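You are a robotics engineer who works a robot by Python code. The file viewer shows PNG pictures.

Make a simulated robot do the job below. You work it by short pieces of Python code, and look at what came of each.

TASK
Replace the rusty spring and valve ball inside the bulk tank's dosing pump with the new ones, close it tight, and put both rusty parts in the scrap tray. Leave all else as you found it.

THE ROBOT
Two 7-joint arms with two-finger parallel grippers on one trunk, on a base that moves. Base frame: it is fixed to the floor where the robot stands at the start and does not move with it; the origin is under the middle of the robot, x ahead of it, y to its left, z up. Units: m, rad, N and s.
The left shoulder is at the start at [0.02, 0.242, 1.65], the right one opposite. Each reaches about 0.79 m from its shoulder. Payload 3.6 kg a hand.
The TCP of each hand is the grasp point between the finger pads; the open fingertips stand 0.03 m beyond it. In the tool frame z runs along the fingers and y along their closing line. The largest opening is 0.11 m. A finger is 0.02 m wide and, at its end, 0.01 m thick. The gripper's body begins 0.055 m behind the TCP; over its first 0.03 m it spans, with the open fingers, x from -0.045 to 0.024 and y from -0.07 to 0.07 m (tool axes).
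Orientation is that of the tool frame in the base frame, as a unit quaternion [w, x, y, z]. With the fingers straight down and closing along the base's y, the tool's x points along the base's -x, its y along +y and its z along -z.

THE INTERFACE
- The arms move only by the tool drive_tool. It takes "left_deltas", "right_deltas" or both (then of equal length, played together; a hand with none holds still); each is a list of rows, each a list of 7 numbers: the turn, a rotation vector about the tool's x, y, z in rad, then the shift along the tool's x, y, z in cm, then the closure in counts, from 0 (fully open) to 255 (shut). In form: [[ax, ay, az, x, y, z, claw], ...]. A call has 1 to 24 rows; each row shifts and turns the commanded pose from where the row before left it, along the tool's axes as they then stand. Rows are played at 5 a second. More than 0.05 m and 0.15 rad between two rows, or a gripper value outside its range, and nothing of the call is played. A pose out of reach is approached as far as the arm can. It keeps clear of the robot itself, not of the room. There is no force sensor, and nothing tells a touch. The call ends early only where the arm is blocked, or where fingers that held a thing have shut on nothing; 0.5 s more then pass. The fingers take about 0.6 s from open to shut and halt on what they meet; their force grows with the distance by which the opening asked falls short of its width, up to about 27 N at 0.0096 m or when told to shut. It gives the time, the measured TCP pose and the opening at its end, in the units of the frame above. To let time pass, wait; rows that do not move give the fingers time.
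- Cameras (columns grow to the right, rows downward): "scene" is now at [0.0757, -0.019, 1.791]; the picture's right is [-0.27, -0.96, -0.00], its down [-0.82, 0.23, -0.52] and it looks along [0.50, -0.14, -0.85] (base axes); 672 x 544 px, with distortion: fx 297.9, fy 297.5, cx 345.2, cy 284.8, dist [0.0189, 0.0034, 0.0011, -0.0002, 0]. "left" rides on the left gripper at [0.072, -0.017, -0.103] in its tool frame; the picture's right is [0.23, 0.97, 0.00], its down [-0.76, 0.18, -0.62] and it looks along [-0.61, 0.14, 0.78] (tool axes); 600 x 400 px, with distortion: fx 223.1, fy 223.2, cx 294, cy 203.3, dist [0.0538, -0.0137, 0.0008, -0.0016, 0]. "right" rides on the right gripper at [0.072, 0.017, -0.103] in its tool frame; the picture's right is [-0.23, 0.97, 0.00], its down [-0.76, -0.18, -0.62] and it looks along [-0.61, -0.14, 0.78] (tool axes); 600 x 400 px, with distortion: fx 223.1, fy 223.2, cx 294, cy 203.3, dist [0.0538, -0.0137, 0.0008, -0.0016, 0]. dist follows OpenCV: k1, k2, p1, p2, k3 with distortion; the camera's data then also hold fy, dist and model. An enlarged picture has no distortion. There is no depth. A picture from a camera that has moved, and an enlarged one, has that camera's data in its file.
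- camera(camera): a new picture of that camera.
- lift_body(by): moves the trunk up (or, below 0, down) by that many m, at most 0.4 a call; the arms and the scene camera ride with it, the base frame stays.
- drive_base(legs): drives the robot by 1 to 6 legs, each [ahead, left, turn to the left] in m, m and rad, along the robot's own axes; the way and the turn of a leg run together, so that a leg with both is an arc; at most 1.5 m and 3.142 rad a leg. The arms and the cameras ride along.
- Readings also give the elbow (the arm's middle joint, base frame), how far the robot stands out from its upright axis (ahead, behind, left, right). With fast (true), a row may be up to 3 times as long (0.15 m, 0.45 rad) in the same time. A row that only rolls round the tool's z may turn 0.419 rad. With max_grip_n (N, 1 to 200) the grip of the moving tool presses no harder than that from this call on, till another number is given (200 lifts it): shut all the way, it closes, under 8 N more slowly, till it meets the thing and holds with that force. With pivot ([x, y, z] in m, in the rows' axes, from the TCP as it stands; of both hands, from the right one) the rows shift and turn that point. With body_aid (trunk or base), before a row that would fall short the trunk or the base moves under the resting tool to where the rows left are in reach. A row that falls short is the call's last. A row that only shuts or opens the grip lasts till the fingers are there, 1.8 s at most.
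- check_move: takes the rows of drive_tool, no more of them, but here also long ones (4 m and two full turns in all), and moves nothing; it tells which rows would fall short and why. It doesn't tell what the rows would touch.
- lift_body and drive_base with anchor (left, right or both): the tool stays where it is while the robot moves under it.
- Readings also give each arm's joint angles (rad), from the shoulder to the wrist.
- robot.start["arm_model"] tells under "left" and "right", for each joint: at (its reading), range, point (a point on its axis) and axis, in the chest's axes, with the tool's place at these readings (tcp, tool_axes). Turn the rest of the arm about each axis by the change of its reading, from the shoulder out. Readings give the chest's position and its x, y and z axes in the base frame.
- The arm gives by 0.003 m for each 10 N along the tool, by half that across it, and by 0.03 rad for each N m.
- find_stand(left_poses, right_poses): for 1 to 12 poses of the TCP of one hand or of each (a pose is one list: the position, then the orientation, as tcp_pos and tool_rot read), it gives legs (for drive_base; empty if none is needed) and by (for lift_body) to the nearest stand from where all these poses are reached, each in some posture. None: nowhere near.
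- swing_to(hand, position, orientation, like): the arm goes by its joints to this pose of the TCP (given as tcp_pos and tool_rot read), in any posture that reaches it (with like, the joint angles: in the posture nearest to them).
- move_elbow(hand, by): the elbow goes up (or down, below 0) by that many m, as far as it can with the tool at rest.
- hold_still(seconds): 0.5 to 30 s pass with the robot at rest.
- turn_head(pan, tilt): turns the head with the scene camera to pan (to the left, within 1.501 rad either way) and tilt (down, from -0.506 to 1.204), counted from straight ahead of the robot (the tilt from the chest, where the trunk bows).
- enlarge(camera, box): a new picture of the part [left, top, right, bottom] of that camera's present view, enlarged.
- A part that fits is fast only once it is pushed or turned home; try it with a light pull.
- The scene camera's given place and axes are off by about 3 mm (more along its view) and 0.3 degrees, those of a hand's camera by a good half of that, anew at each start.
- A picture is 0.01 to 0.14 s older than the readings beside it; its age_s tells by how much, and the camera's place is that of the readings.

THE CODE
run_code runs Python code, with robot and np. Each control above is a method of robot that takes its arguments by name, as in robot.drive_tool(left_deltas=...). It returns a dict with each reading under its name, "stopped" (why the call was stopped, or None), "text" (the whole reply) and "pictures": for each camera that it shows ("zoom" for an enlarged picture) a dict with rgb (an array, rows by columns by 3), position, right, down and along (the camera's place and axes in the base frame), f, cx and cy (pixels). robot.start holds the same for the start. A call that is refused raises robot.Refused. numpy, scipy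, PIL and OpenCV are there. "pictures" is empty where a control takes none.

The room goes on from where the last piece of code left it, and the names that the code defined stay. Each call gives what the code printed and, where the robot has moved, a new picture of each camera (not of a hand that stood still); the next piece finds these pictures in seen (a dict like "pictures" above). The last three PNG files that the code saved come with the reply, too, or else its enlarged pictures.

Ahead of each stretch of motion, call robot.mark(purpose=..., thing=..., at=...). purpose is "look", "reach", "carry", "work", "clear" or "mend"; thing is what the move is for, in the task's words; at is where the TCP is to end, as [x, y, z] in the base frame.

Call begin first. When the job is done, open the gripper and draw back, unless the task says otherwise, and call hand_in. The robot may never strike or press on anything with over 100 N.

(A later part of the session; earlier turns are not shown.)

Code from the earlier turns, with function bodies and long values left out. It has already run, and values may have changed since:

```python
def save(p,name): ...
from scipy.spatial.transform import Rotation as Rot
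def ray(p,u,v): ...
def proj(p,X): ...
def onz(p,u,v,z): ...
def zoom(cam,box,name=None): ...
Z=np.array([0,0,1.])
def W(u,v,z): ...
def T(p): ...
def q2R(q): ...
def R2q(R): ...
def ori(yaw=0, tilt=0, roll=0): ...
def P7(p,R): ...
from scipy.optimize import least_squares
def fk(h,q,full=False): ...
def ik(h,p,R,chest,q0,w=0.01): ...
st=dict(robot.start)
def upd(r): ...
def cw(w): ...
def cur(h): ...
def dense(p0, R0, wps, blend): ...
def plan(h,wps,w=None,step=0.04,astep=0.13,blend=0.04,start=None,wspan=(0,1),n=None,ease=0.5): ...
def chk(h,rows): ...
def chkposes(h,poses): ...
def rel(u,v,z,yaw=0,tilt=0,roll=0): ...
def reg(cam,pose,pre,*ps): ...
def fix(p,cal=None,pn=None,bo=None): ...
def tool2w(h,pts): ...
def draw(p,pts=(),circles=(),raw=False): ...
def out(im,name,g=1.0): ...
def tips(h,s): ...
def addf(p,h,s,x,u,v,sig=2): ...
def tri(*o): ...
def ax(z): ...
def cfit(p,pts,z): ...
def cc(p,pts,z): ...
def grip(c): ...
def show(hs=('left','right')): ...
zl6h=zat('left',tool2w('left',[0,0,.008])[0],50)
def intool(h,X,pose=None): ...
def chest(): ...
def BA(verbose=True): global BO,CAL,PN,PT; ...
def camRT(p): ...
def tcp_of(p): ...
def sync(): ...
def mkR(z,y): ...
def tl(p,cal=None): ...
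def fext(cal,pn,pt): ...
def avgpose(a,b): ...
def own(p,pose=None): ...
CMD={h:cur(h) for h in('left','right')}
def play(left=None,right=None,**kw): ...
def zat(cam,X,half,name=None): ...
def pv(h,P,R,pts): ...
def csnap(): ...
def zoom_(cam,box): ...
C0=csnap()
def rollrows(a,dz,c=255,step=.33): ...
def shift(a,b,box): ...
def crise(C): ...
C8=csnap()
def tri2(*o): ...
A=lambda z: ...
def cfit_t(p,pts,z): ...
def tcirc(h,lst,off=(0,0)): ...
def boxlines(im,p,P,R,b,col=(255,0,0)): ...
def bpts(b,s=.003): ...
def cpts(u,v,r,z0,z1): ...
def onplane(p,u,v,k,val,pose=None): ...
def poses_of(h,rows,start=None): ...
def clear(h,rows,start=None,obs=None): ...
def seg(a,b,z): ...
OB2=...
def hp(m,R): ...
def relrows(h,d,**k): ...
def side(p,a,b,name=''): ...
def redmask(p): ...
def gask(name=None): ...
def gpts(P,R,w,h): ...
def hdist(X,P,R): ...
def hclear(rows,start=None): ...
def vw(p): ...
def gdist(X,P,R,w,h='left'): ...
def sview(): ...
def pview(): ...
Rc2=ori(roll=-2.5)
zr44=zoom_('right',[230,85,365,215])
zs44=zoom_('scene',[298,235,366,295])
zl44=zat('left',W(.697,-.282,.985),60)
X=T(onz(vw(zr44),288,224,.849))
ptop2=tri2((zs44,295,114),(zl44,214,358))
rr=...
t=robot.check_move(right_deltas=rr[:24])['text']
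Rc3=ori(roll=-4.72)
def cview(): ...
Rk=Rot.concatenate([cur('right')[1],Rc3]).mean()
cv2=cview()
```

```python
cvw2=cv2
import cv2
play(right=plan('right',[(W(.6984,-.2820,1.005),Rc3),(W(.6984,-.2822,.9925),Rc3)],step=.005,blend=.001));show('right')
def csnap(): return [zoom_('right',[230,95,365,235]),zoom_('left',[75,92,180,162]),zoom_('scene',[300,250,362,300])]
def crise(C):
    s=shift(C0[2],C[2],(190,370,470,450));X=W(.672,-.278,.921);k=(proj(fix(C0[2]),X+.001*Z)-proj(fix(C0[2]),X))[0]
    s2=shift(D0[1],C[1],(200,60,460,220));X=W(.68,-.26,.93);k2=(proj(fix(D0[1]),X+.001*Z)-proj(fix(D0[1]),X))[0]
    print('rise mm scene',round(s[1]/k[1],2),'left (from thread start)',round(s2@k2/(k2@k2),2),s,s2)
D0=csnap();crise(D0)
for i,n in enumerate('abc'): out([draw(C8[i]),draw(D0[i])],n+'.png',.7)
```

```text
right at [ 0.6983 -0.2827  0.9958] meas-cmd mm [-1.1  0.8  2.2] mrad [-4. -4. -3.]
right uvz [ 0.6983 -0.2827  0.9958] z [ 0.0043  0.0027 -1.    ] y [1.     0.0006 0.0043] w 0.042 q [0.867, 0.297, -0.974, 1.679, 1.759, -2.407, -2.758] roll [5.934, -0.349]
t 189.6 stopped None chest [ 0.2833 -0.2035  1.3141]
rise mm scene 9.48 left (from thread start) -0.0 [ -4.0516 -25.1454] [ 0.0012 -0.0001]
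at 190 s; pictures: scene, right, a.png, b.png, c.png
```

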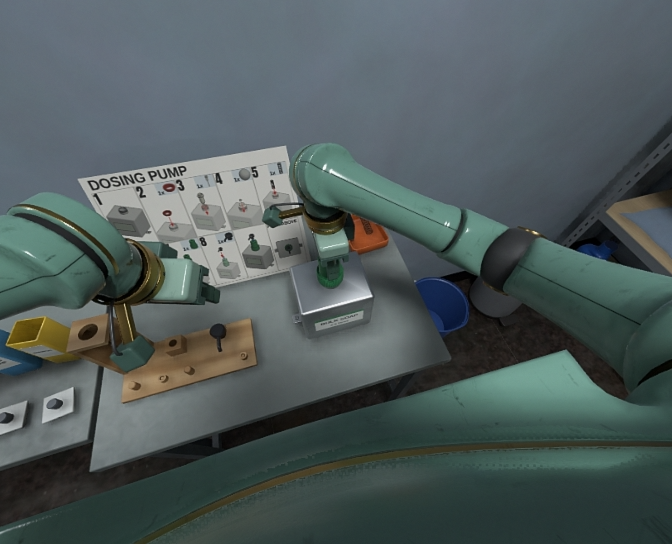

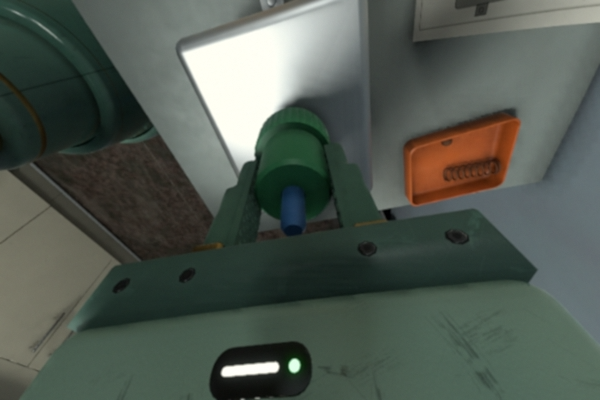

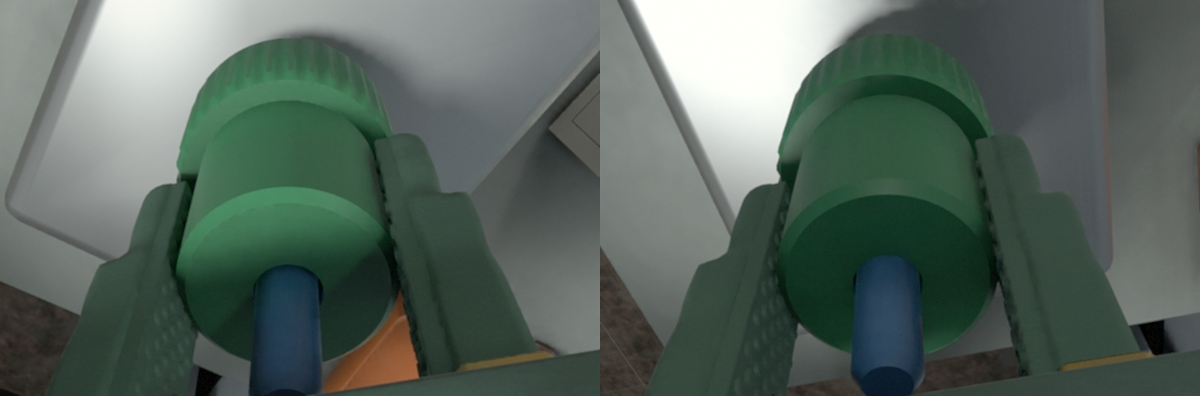

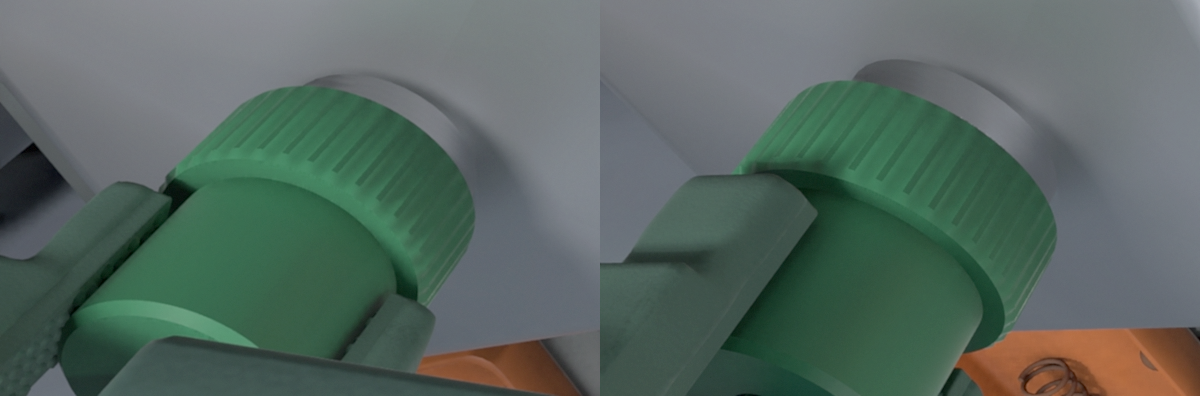

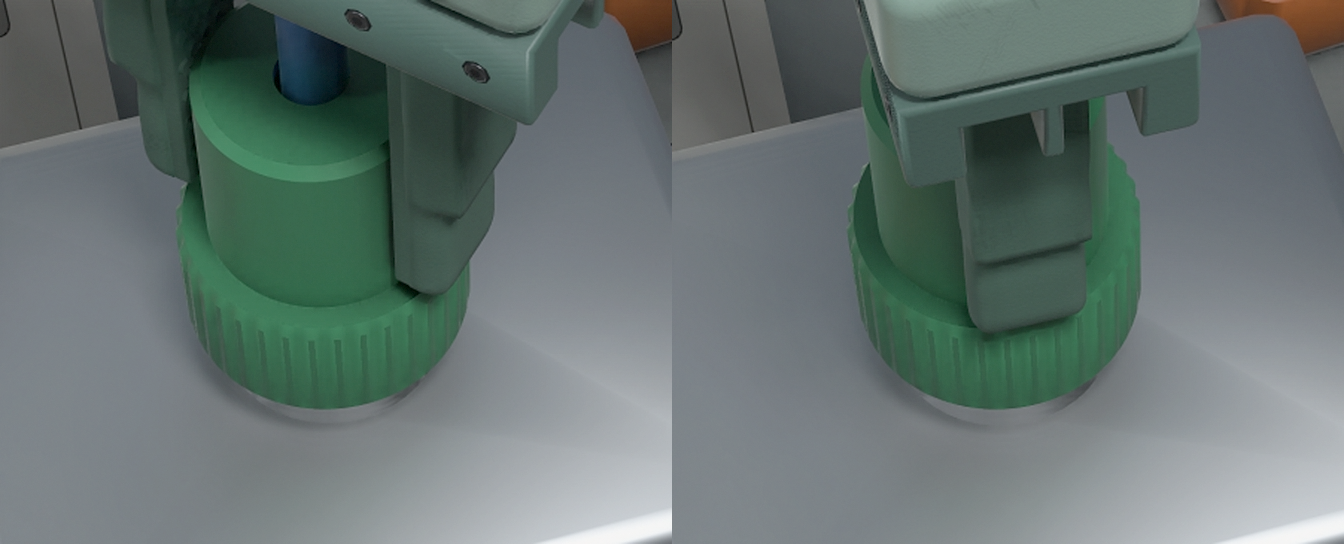

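```python
robot.mark(purpose='work',thing='dosing pump collar',at=list(W(.698,-.2822,.985)))
play(right=rollrows(5.55,-0.0022));show('right');tin=5.55
D1=csnap();crise(D1)
for i,n in enumerate('abc'): out([draw(D0[i]),draw(D1[i])],n+'.png',.7)
```

```text
right at [ 0.6988 -0.2821  0.9932] meas-cmd mm [-0.6  1.3  1.8] mrad [-6. -2.  6.]
right uvz [ 0.6988 -0.2821  0.9932] z [ 0.0021  0.     -1.    ] y [0.7367 0.6763 0.0015] w 0.042 q [1.164, 0.412, -1.382, 1.67, 1.787, -1.957, 2.684] roll [0.349, -5.76]
t 194.1 stopped None chest [ 0.283  -0.2033  1.314 ]
rise mm scene 7.28 left (from thread start) -2.46 [ -2.6592 -19.3219] [ 5.1015 -7.1888]
at 194 s; pictures: scene, right, a.png, b.png, c.png
```

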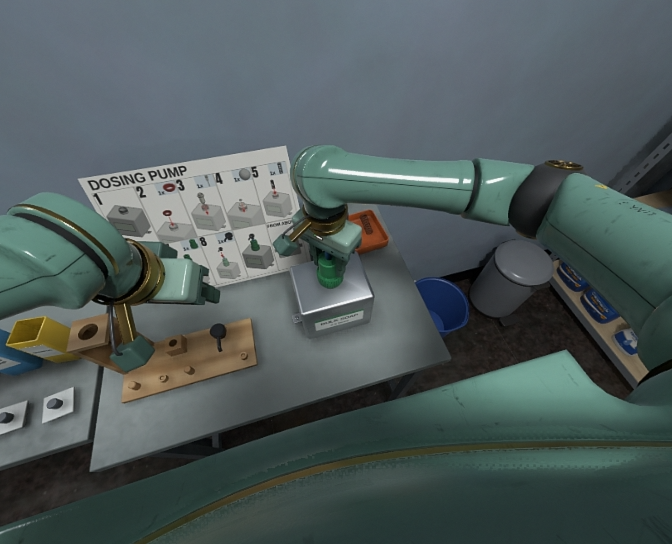

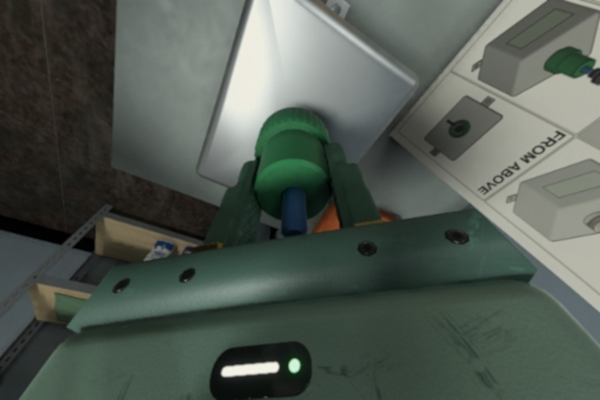

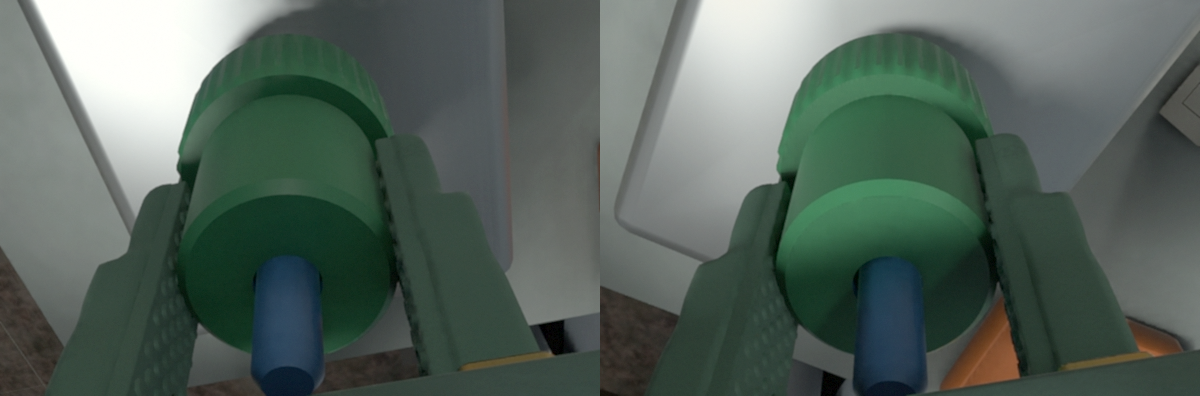

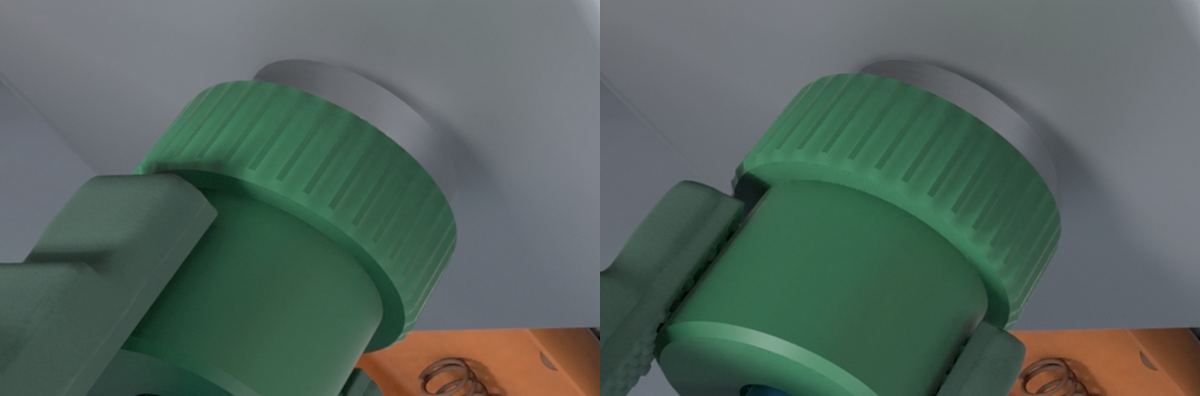

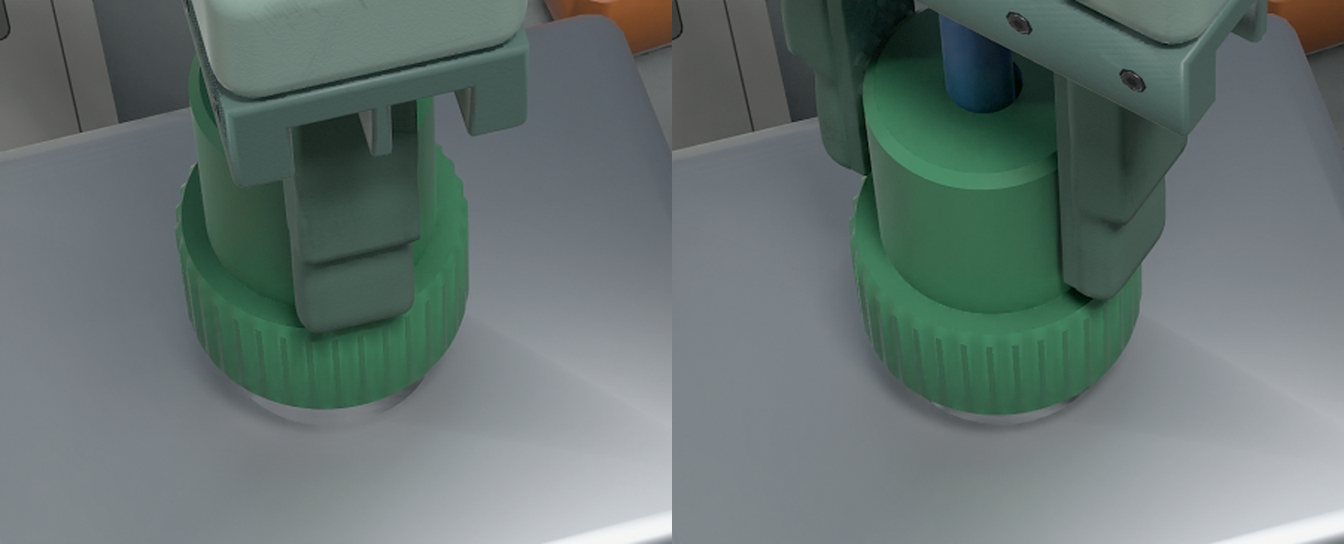

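```python
o=cw(.056)
play(right=grip(o)+rollrows(-5.5,0.0012,o,step=.40)+grip(255))
play(right=rollrows(5.5,-0.003));show('right');D2=csnap();crise(D2)
play(right=grip(o)+rollrows(-5.5,0.0,o,step=.40)+grip(255))
D3a=csnap()
play(right=rollrows(5.5,-0.0028));show('right');D3=csnap();crise(D3);tin+=11
for i,n in enumerate('abc'): out([draw((D3a if i==0 else D2)[i]),draw(D3[i])],n+'.png',.7)
```

```text
right at [ 0.6976 -0.2811  0.9916] meas-cmd mm [-1.8  2.3 -1. ] mrad [-7. -2. -2.]
   right at [ 0.6997 -0.2818  0.9895] meas-cmd mm [ 0.3  1.7 -0.1] mrad [-7.  1. -4.]
right uvz [ 0.6997 -0.2818  0.9895] z [-0.0009 -0.0008 -1.    ] y [ 0.7439  0.6683 -0.0013] w 0.042 q [1.164, 0.414, -1.388, 1.67, 1.78, -1.946, 2.69] roll [0.349, -5.76]
t 203.8 stopped None chest [ 0.2849 -0.2055  1.3137]
rise mm scene 4.28 left (from thread start) -4.79 [ -1.053  -11.3687] [  8.1548 -15.229 ]
   right at [ 0.6993 -0.2814  0.9891] meas-cmd mm [-0.1  2.  -0.5] mrad [-5.  3.  2.]
   right at [ 0.6982 -0.282   0.9868] meas-cmd mm [-1.2  1.4  0. ] mrad [-7. -1. -7.]
right uvz [ 0.6982 -0.282   0.9868] z [ 0.0009 -0.0009 -1.    ] y [0.7454 0.6666 0.0001] w 0.042 q [1.161, 0.412, -1.391, 1.669, 1.775, -1.943, 2.691] roll [0.349, -5.76]
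t 213.3 stopped None chest [ 0.2837 -0.2051  1.3125]
rise mm scene 1.49 left (from thread start) -7.57 [-0.9669 -3.9656] [ 12.4375 -24.3655]
at 213 s; pictures: scene, right, a.png, b.png, c.png
```

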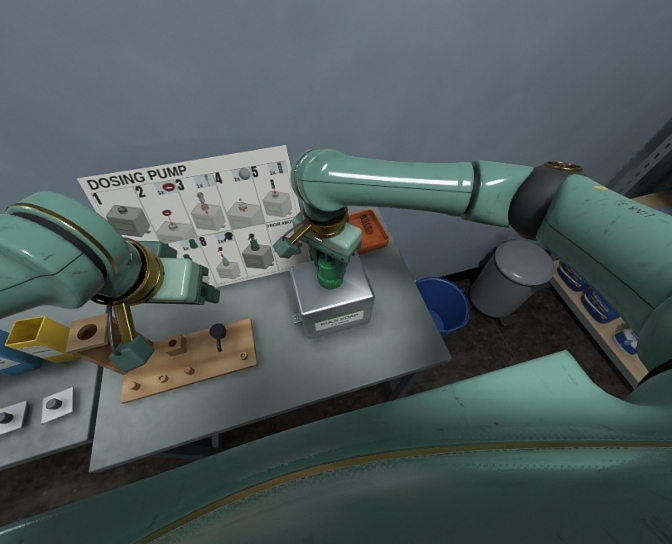

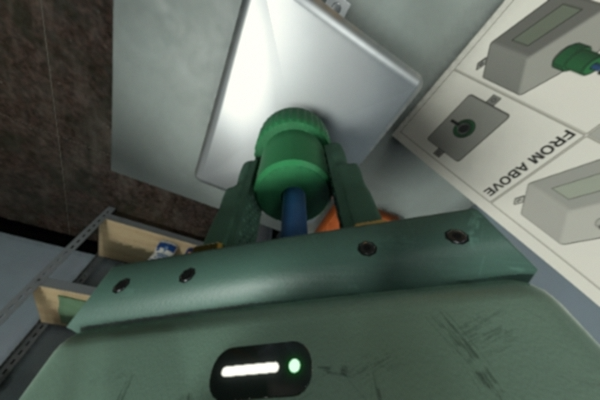

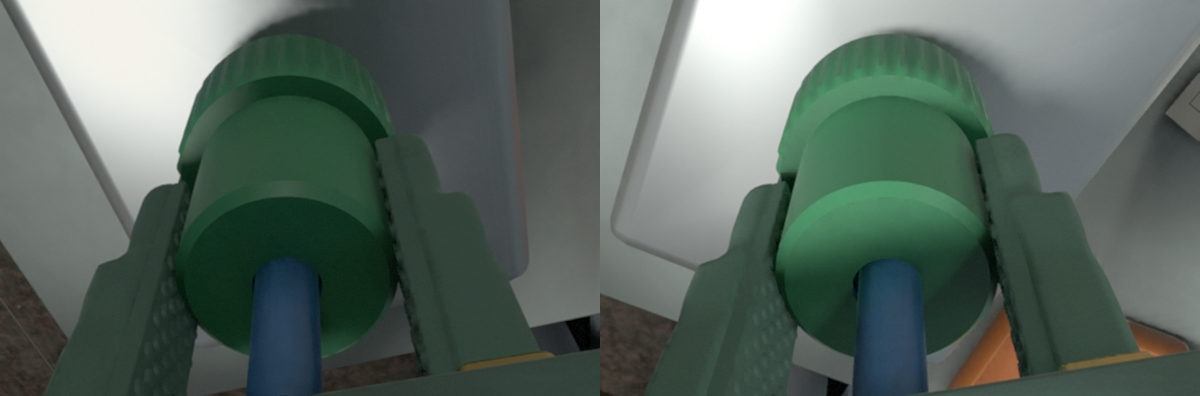

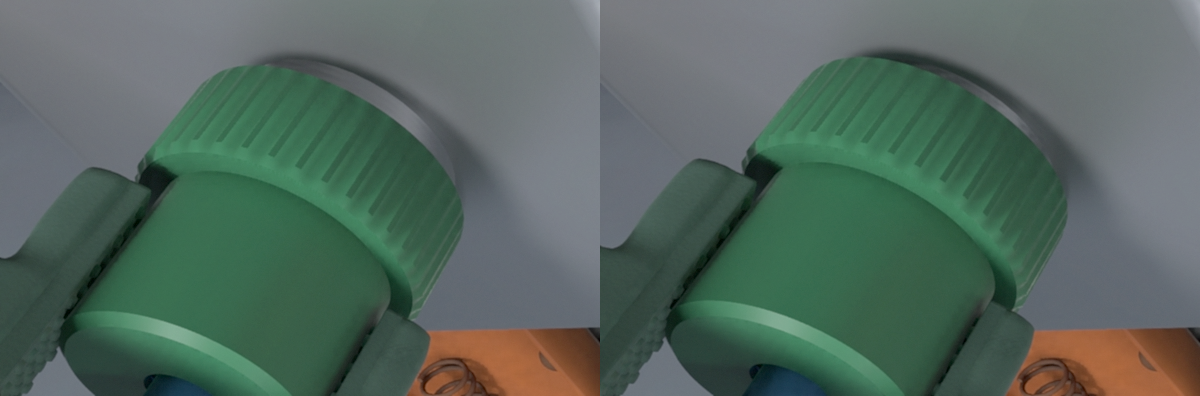

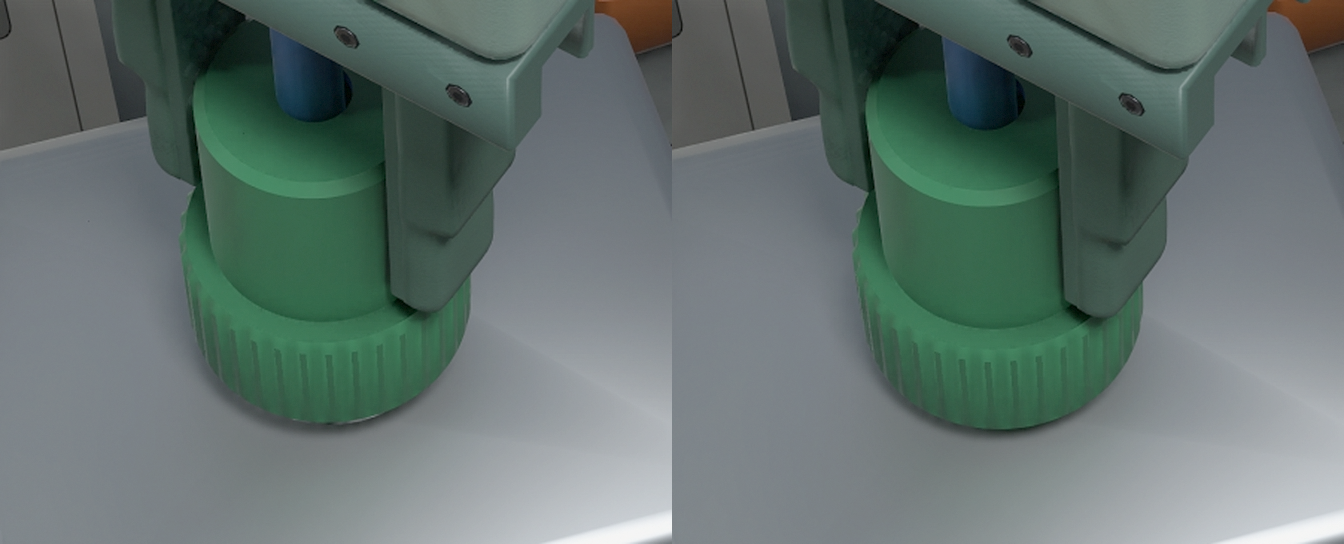

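```python
def lag(): return float((cur('right')[1]*CMD['right'][1].inv()).as_rotvec()[2])
play(right=grip(o)+rollrows(-4.8,-0.0003,o,step=.40)+grip(255))
D4a=csnap()
play(right=rollrows(2.1,-0.001));D4=csnap();crise(D4);k=2.1;print(k,lag())
while lag()<.012 and k<3.6:
    play(right=rollrows(.4,-0.0002,step=.2));k+=.4;D5=csnap();crise(D5);print(k,lag(),st['right_gripper_width'])
show('right')
for i,n in enumerate('abc'): out([draw((D4 if i<2 else C0)[i]),draw(D5[i])],n+'.png',.7)
```

```text
right at [ 0.6984 -0.2819  0.9851] meas-cmd mm [-1.   1.5 -1.4] mrad [-6. -2.  2.]
   right at [ 0.6984 -0.2822  0.9849] meas-cmd mm [-1.   1.2 -0.6] mrad [-6. -0.  2.]
rise mm scene 0.38 left (from thread start) -8.73 [-1.5522 -1.0047] [ 15.3714 -27.382 ]
2.1 0.0021884157955844004
   right at [ 0.6987 -0.2833  0.9855] meas-cmd mm [-0.7  0.1  0.3] mrad [ 1. -1.  5.]
rise mm scene 0.41 left (from thread start) -8.94 [-1.1789 -1.0911] [ 15.4803 -28.2035]
2.5 0.004806689953884838 0.0419
   right at [ 0.6983 -0.2831  0.9857] meas-cmd mm [-1.1  0.3  0.7] mrad [ 0. -4. 12.]
rise mm scene 0.62 left (from thread start) -9.1 [-2.4691 -1.6464] [ 18.0933 -27.1396]
2.9 0.01192171323175968 0.042
   right at [ 0.6981 -0.2827  0.9855] meas-cmd mm [-1.3  0.7  0.6] mrad [-1. -5. 11.]
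rise mm scene 0.67 left (from thread start) -8.87 [-1.8554 -1.769 ] [ 16.8287 -27.0216]
3.3 0.01149000312795075 0.0415
   right at [ 0.6989 -0.2814  0.9853] meas-cmd mm [-0.5  2.   0.6] mrad [-4. -4. 11.]
rise mm scene 0.19 left (from thread start) -8.82 [-1.601  -0.5063] [ 16.52   -27.0091]
3.6999999999999997 0.011280223464617939 0.0414
right uvz [ 0.6989 -0.2814  0.9853] z [ 0.0036  0.002  -1.    ] y [-0.2732  0.9619  0.001 ] w 0.0414 q [1.082, 0.394, -1.293, 1.662, 1.751, -2.032, 1.583] roll [1.396, -4.712]
t 225.1 stopped None chest [ 0.2838 -0.204   1.3137]
at 225 s; pictures: scene, right, a.png, b.png, c.png
```

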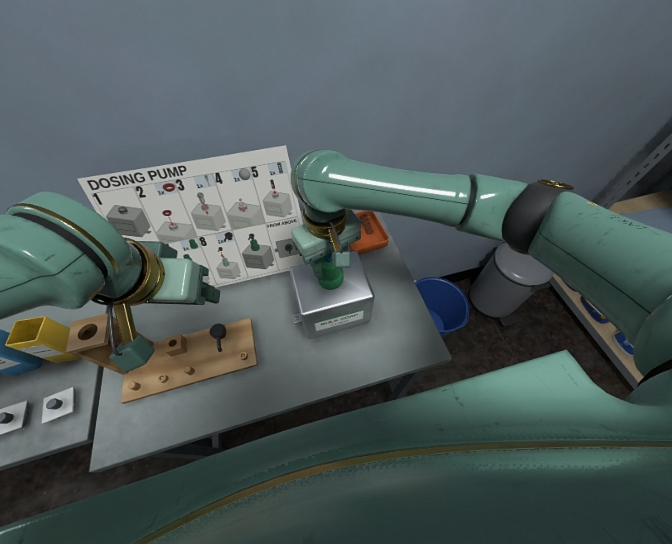

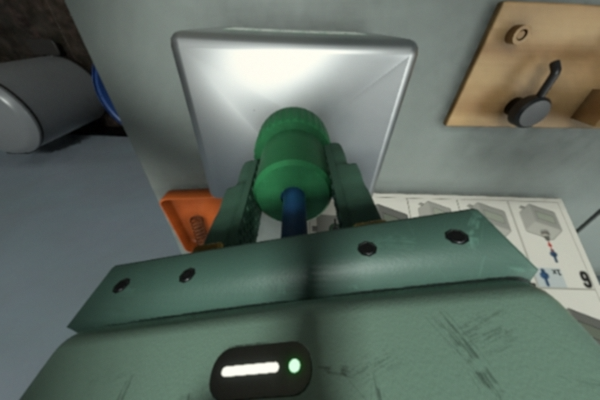

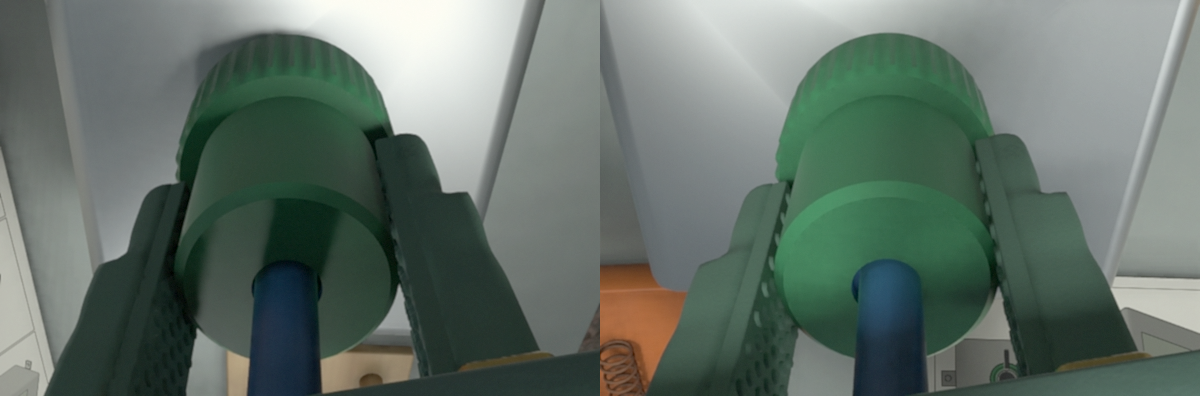

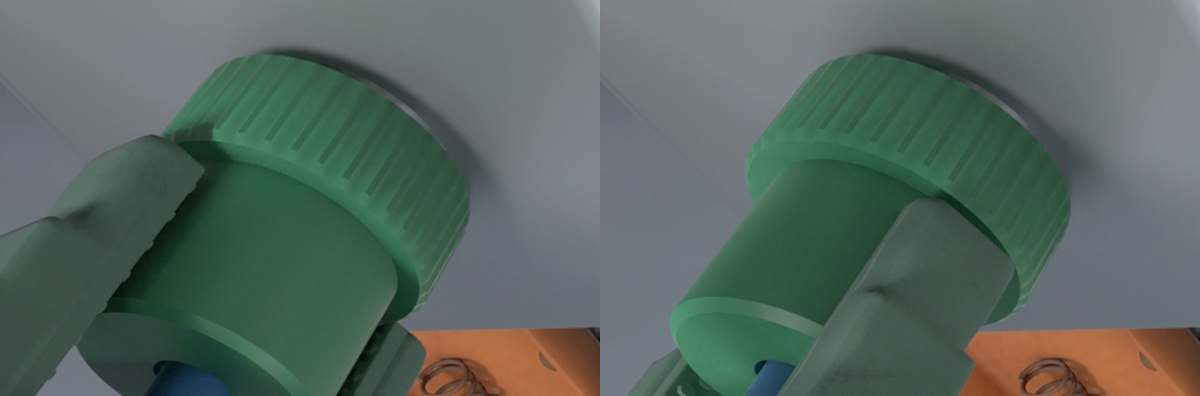

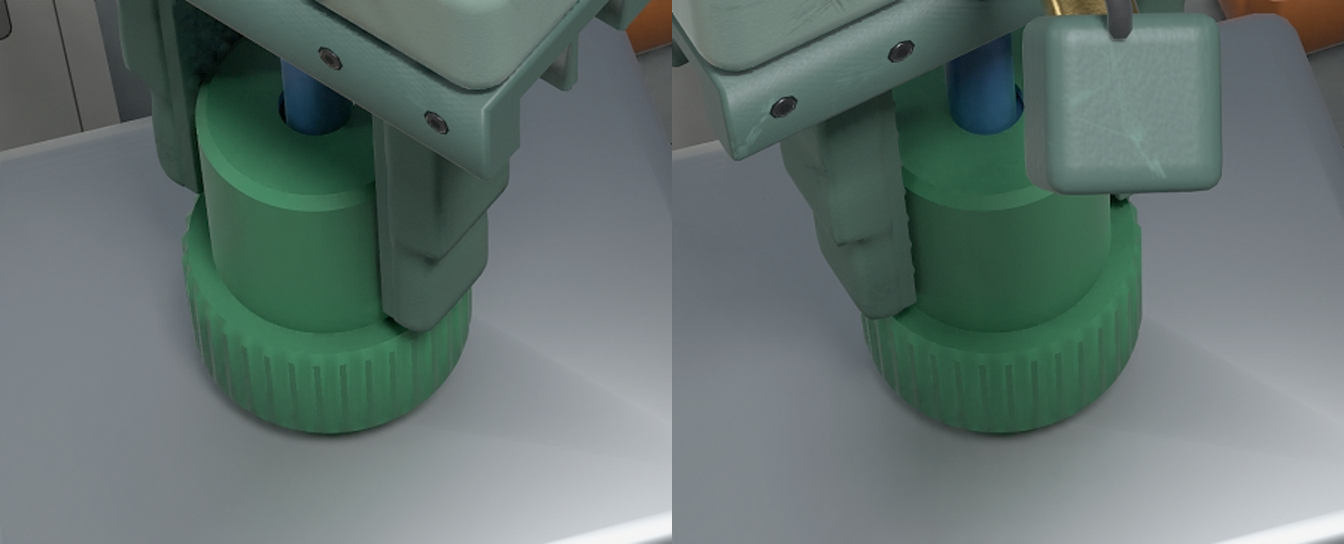

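```python
E0=zoom_('scene',[317,272,345,293])
play(right=[[0,0,.09,0,0,0,255]]);print(lag());D6=csnap();crise(D6)
E1=zoom_('scene',[317,272,345,293])
out([draw(E0),draw(E1)],'a.png',.7);out([draw(D5[1]),draw(D6[1])],'b.png',.7)
```

```text
right at [ 0.6997 -0.2827  0.9847] meas-cmd mm [0.3 0.7 0.1] mrad [-6. -4. 24.]
0.024052979700211374
rise mm scene 0.18 left (from thread start) -8.83 [-1.9417 -0.4644] [ 16.2702 -27.2147]
at 226 s; pictures: scene, right, a.png, b.png
```

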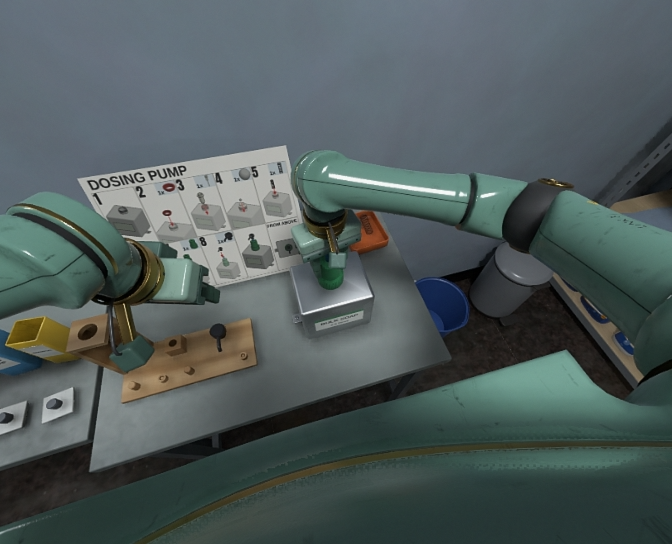

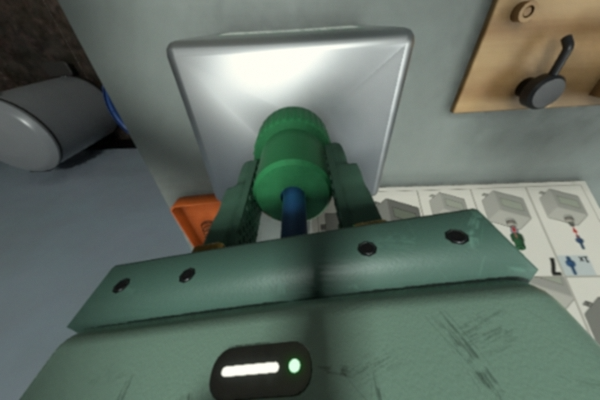

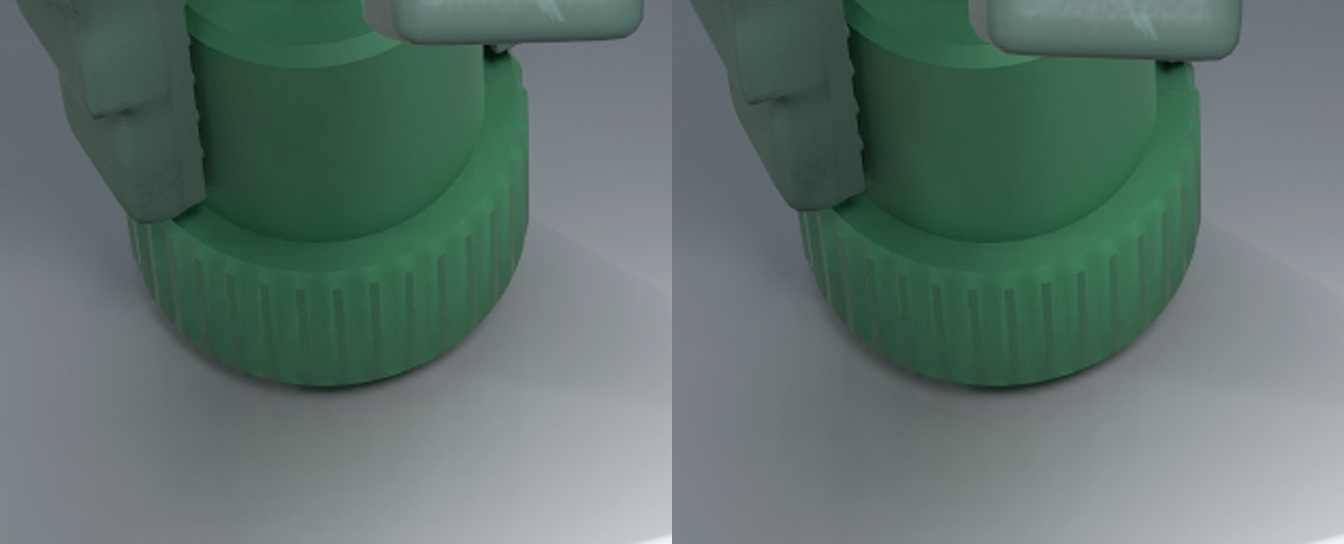

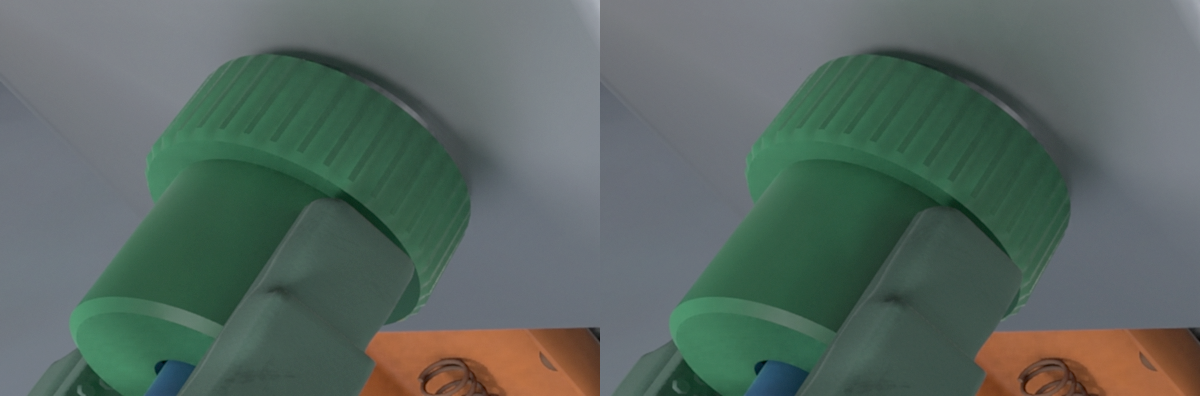

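```python
RWAIT=(W(.59,-.50,1.125),ori())
robot.mark(purpose='clear',thing='dosing pump collar',at=list(RWAIT[0]))
play(right=grip(cw(.065)))
rr=plan('right',[(W(.698,-.283,1.095),ori(.15)),RWAIT],w=.11,wspan=(.3,1),blend=.025)
rl=plan('left',[(W(.692,-.015,.94),ori()),(W(.697,-.013,.862),ori())],w=.052)
robot.mark(purpose='reach',thing='dosing pump head',at=list(W(.697,-.013,.829)))
play(left=rl,right=rr);show()
zl50=zoom_('left',[225,70,365,195]);zs50=zat('scene',W(.6975,-.0135,.81),30);zr50=zat('right',W(.697,-.282,1.0),55);zs50s=zoom_('scene',[298,235,366,295])
cs=[(W(.6966,-.0128,.821),.014)]
out([draw(vw(zl50),[],cs,raw=True),draw(zs50,[],cs)],'a.png',.5);out([draw(zs50s,[ptop2]),draw(vw(zr50),[ptop2],raw=True)],'b.png',.7)
```

```text
right at [ 0.6972 -0.2827  0.9831] meas-cmd mm [-2.2  0.7 -1.6] mrad [-4.  5. -1.]
   left at [ 0.6971 -0.0156  0.8618] meas-cmd mm [-1.8 -4.6  3.4] mrad [ 2. -2.  3.]
   right at [ 0.5902 -0.4999  1.1244] meas-cmd mm [-1.5  1.5 -0.7] mrad [ 0. -5.  1.]
left uvz [ 0.6971 -0.0156  0.8618] z [ 0.0003 -0.0007 -1.    ] y [-0.0012  1.     -0.0007] w 0.0533 q [0.846, 0.579, -1.269, 1.511, 1.433, -1.646, 1.384] roll [4.363, -1.571]
right uvz [ 0.5902 -0.4999  1.1244] z [ 0.0101  0.0042 -0.9999] y [-0.0025  1.      0.0041] w 0.1099 q [1.295, 1.269, -1.197, 2.34, 2.22, -2.053, 1.745] roll [1.222, -5.236]
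t 229.0 stopped None chest [ 0.2834 -0.2053  1.315 ]
at 229 s; pictures: scene, right, left, a.png, b.png
```

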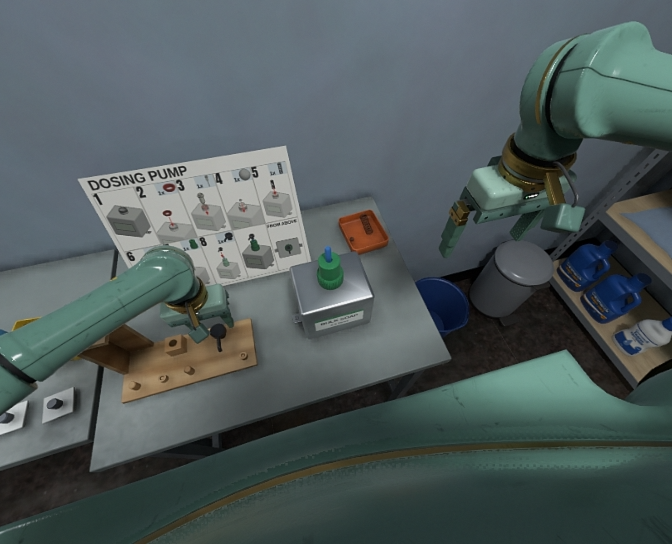

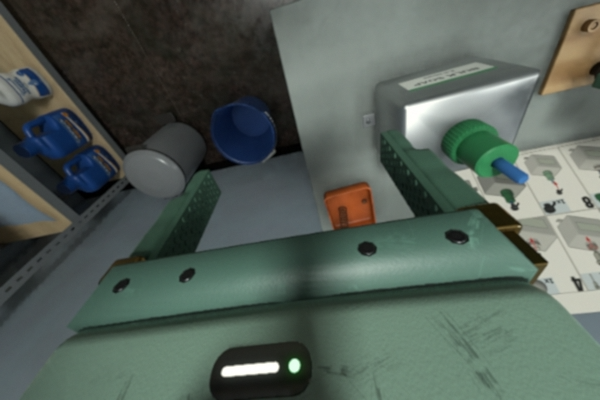

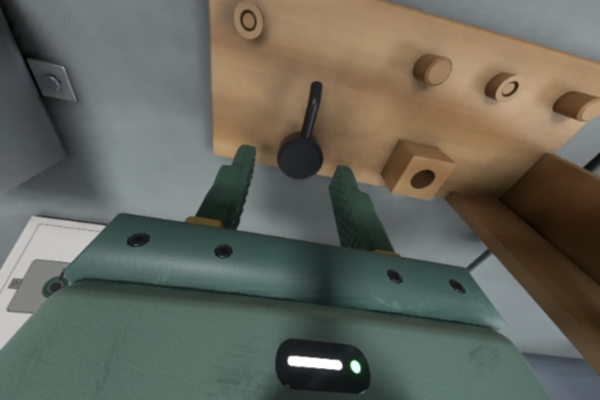

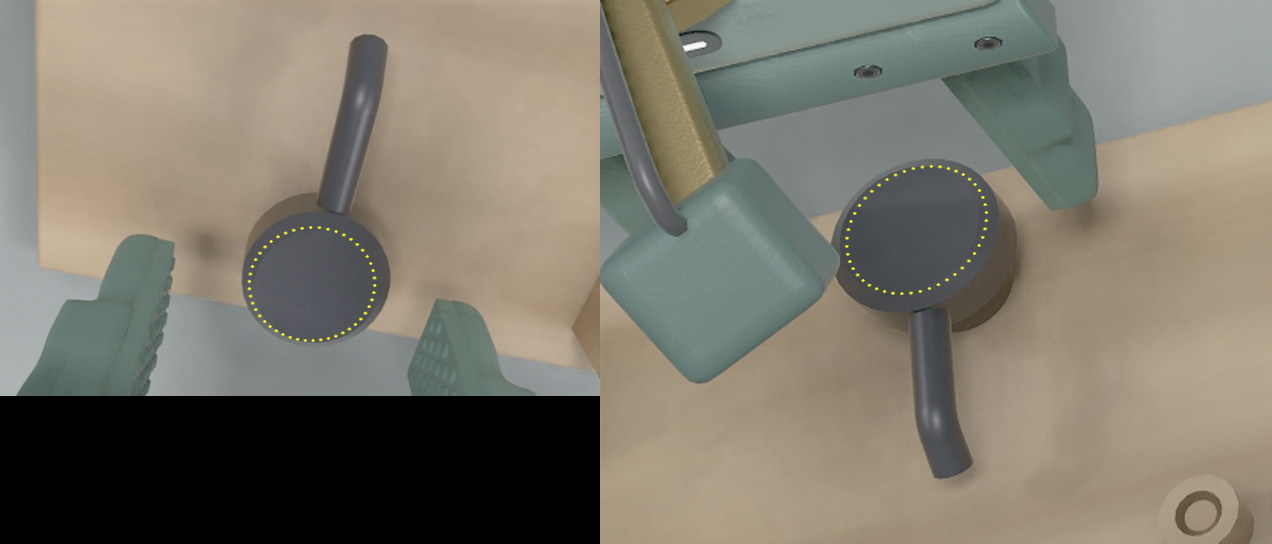

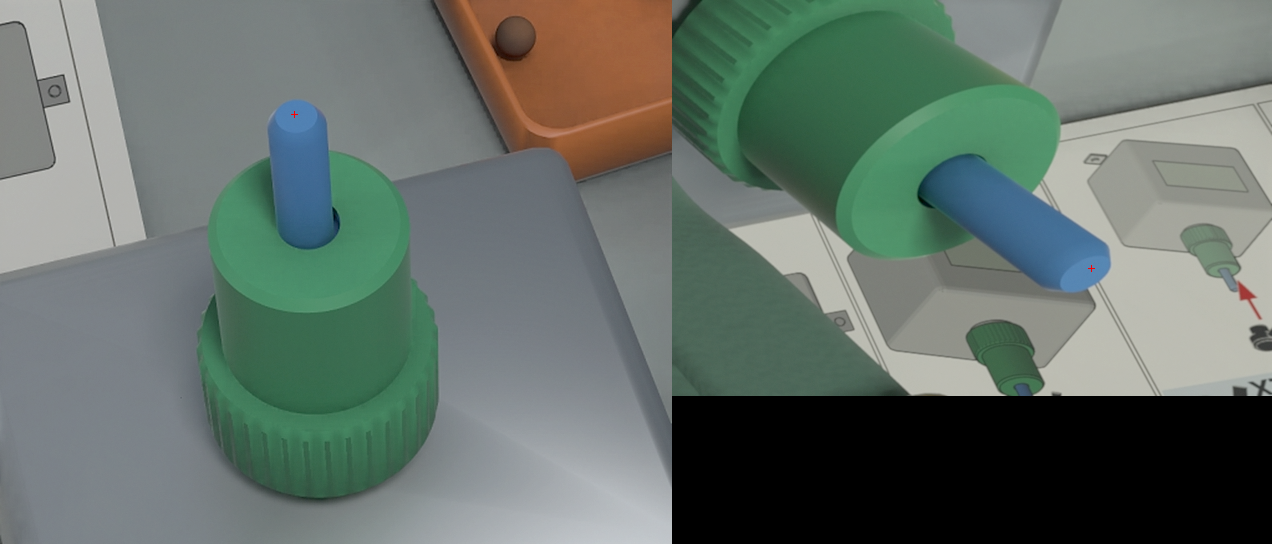

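```python
ST=tri2((zs50s,296,116),(zr50,413,273))
play(left=plan('left',[(W(.6967,-.0122,.845),ori()),(W(.6967,-.0122,.829),ori())],w=.047,step=.016)+grip(255),max_grip_n=200);show('left')
robot.mark(purpose='carry',thing='dosing pump head',at=list(W(*T(ST)[:2],1.071)))
P=cur('left')[0]
rl=plan('left',[(P+.022*Z,ori())],step=.011,ease=0)
rl+=plan('left',[(W(.697,-.02,1.0),ori()),(W(.697,-.12,1.10),ori()),(W(.698,-.275,1.10),ori()),(W(*T(ST)[:2],1.072),ori())],start=(P+.022*Z,ori()),blend=.05)
play(left=rl);show('left')
zl51=zat('left',tool2w('left',[0,0,.008])[0],50)
def hview():
    b=zat('right',W(.697,-.282,1.025),55);c=zoom_('scene',[298,215,366,275])
    cs=tcirc('left',[(.008,.014),(.038,.010)])
    out([draw(vw(c),[ST],cs,raw=True),draw(vw(b),[ST],cs,raw=True)],'a.png',.55);return b,c
hv1=hview();out([draw(zl6h),draw(vw(zl51),[ST],tcirc('left',[(.008,.014)]),raw=True)],'b.png',.55)
```

```text
[ 0.6987 -0.2813  1.027 ] [0.0006, 0.0006]
   left at [ 0.6967 -0.0106  0.8295] meas-cmd mm [-1.7 -2.9  3.9] mrad [0. 1. 4.]
left uvz [ 0.6967 -0.0106  0.8295] z [-0.0031 -0.0013 -1.    ] y [-0.0018  1.     -0.0013] w 0.0325 q [0.803, 0.548, -1.269, 1.405, 1.368, -1.552, 1.292] roll [4.189, -1.745]
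t 230.5 stopped None chest [ 0.2831 -0.2056  1.3151]
   left at [ 0.6978 -0.282   1.0714] meas-cmd mm [-1.2 -3.8  3.2] mrad [ 1. -1. -0.]
left uvz [ 0.6978 -0.282   1.0714] z [ 0.0016  0.0007 -1.    ] y [0.0048 1.     0.0007] w 0.0325 q [1.382, -0.061, -1.41, 1.312, 1.977, -2.059, 2.023] roll [5.236, -1.047]
t 234.5 stopped None chest [ 0.2846 -0.2055  1.3122]
at 235 s; pictures: scene, left, a.png, b.png
```

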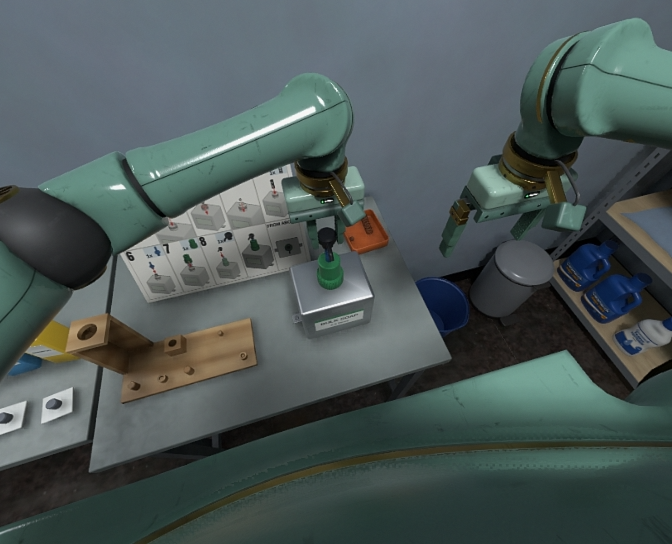

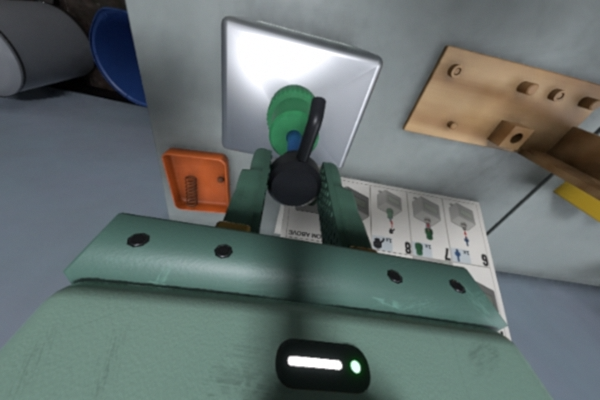

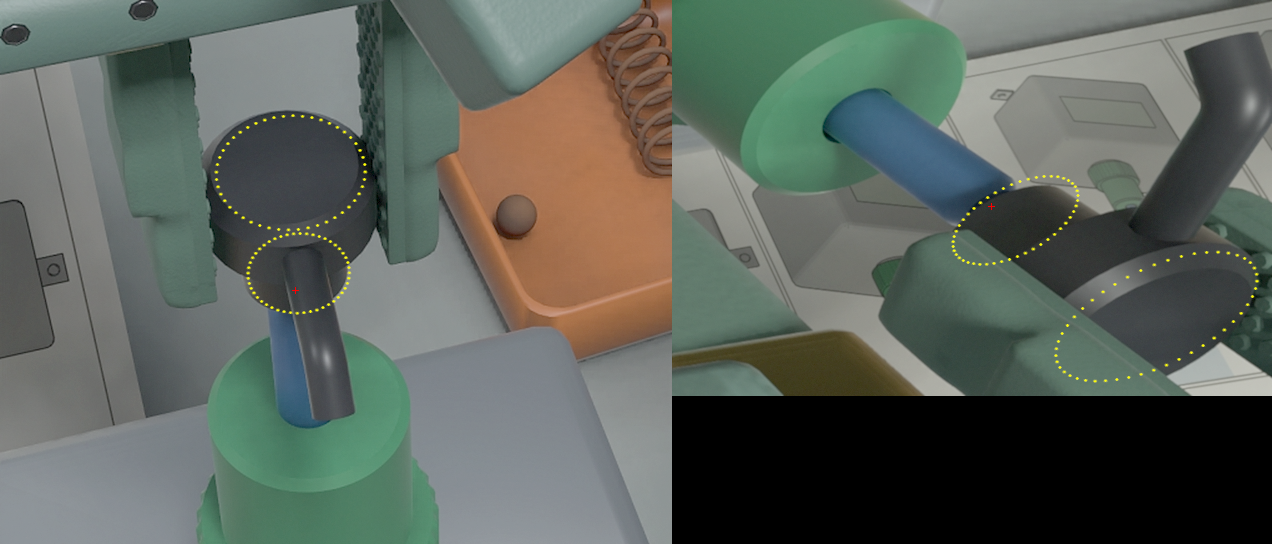

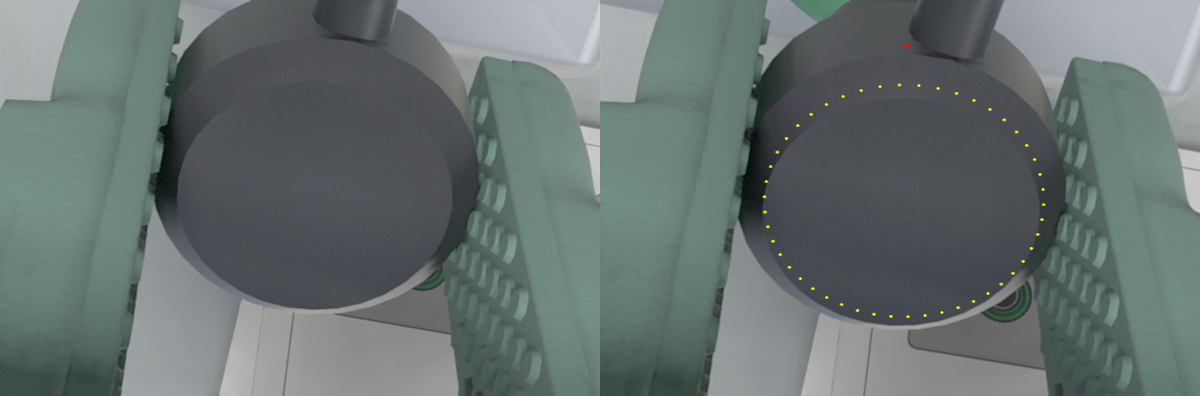

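```python
zl52=zoom_('left',[250,80,380,215]);out(draw(zl52),'a.png',.55)
sp=tri2((hv1[1],334,415),(hv1[0],550,40));
c_,r_=cfit_t(zl51,[(303,98),(303,325),(164,211),(440,211)],.008);uv=proj(tl(zl51),np.r_[c_,.008])[0];print(c_,r_)
tp=tri2((hv1[1],290,170),(zl51,*uv),(hv1[0],487,322))
print('now',T(sp-tp),'orig',T(PT['spout']-PT['head']))
```

```text
[ 0.6531 -0.2786  1.0474] [0.0006, 0.0006]
[-0.0013  0.0002] 0.013893932898681006
[ 0.698  -0.282   1.0642] [0.0004, 0.0005, 0.0001]
now [-0.0449  0.0034 -0.0169] orig [-0.0482 -0.0017 -0.0142]
at 235 s; pictures: a.png
```

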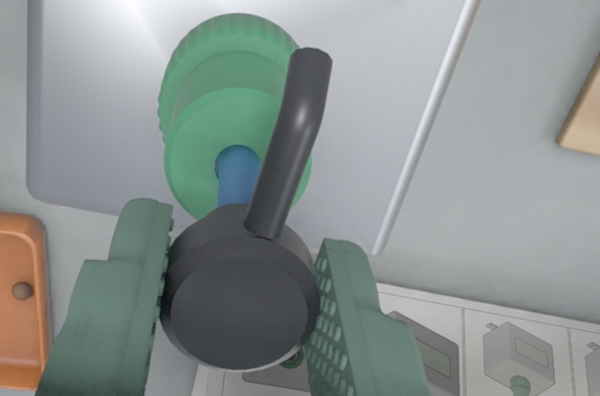

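```python
sp0=tri2((zl50,369,37),(zs50,353,472));tp0=tri2((zl50,314,285),(zs50,314,231));v0=sp0-tp0;print('on peg',T(v0),np.linalg.norm(v0))
b0=np.array([0,0,-.030])
def f(x):
    R=Rot.from_rotvec(x[3:]);t=tp+x[:3]
    return np.r_[proj(vw(zl52),t+R.apply(v0))[0]-[311,50],proj(vw(zl51),t)[0]-uv,proj(vw(hv1[1]),t+R.apply(v0))[0]-[334,416],proj(vw(hv1[1]),t)[0]-[290,170],
      .5*(proj(vw(hv1[0]),t+R.apply(v0))[0]-[550+6,40-4]),.5*(proj(vw(hv1[0]),t)[0]-[487+6,322-4]),proj(vw(hv1[1]),t+R.apply(b0))[0]-[298,274]]
s=least_squares(f,np.zeros(6),x_scale=.001);print(s.fun.round(1),'top',T(tp+s.x[:3]),'rot',T(s.x[3:]),'bottom',T(tp+s.x[:3]+Rot.from_rotvec(s.x[3:]).apply(b0)))
```

```text
[ 0.6477 -0.0131  0.8084] [0.0001, 0.0001]
[ 0.696  -0.0124  0.8214] [0.0001, 0.0001]
on peg [-0.0483 -0.0007 -0.013 ] 0.05001809706248081
[ 3.1  4.5  2.3 -4.8  7.  -1.2 -1.9 -0.9  3.6 -3.9 -6.2  1.8 -1.1 -6.2] top [ 0.6986 -0.2818  1.0633] rot [-0.0082 -0.0185 -0.0647] bottom [ 0.6992 -0.282   1.0333]
at 235 s; pictures: none, as the robot has not moved
```

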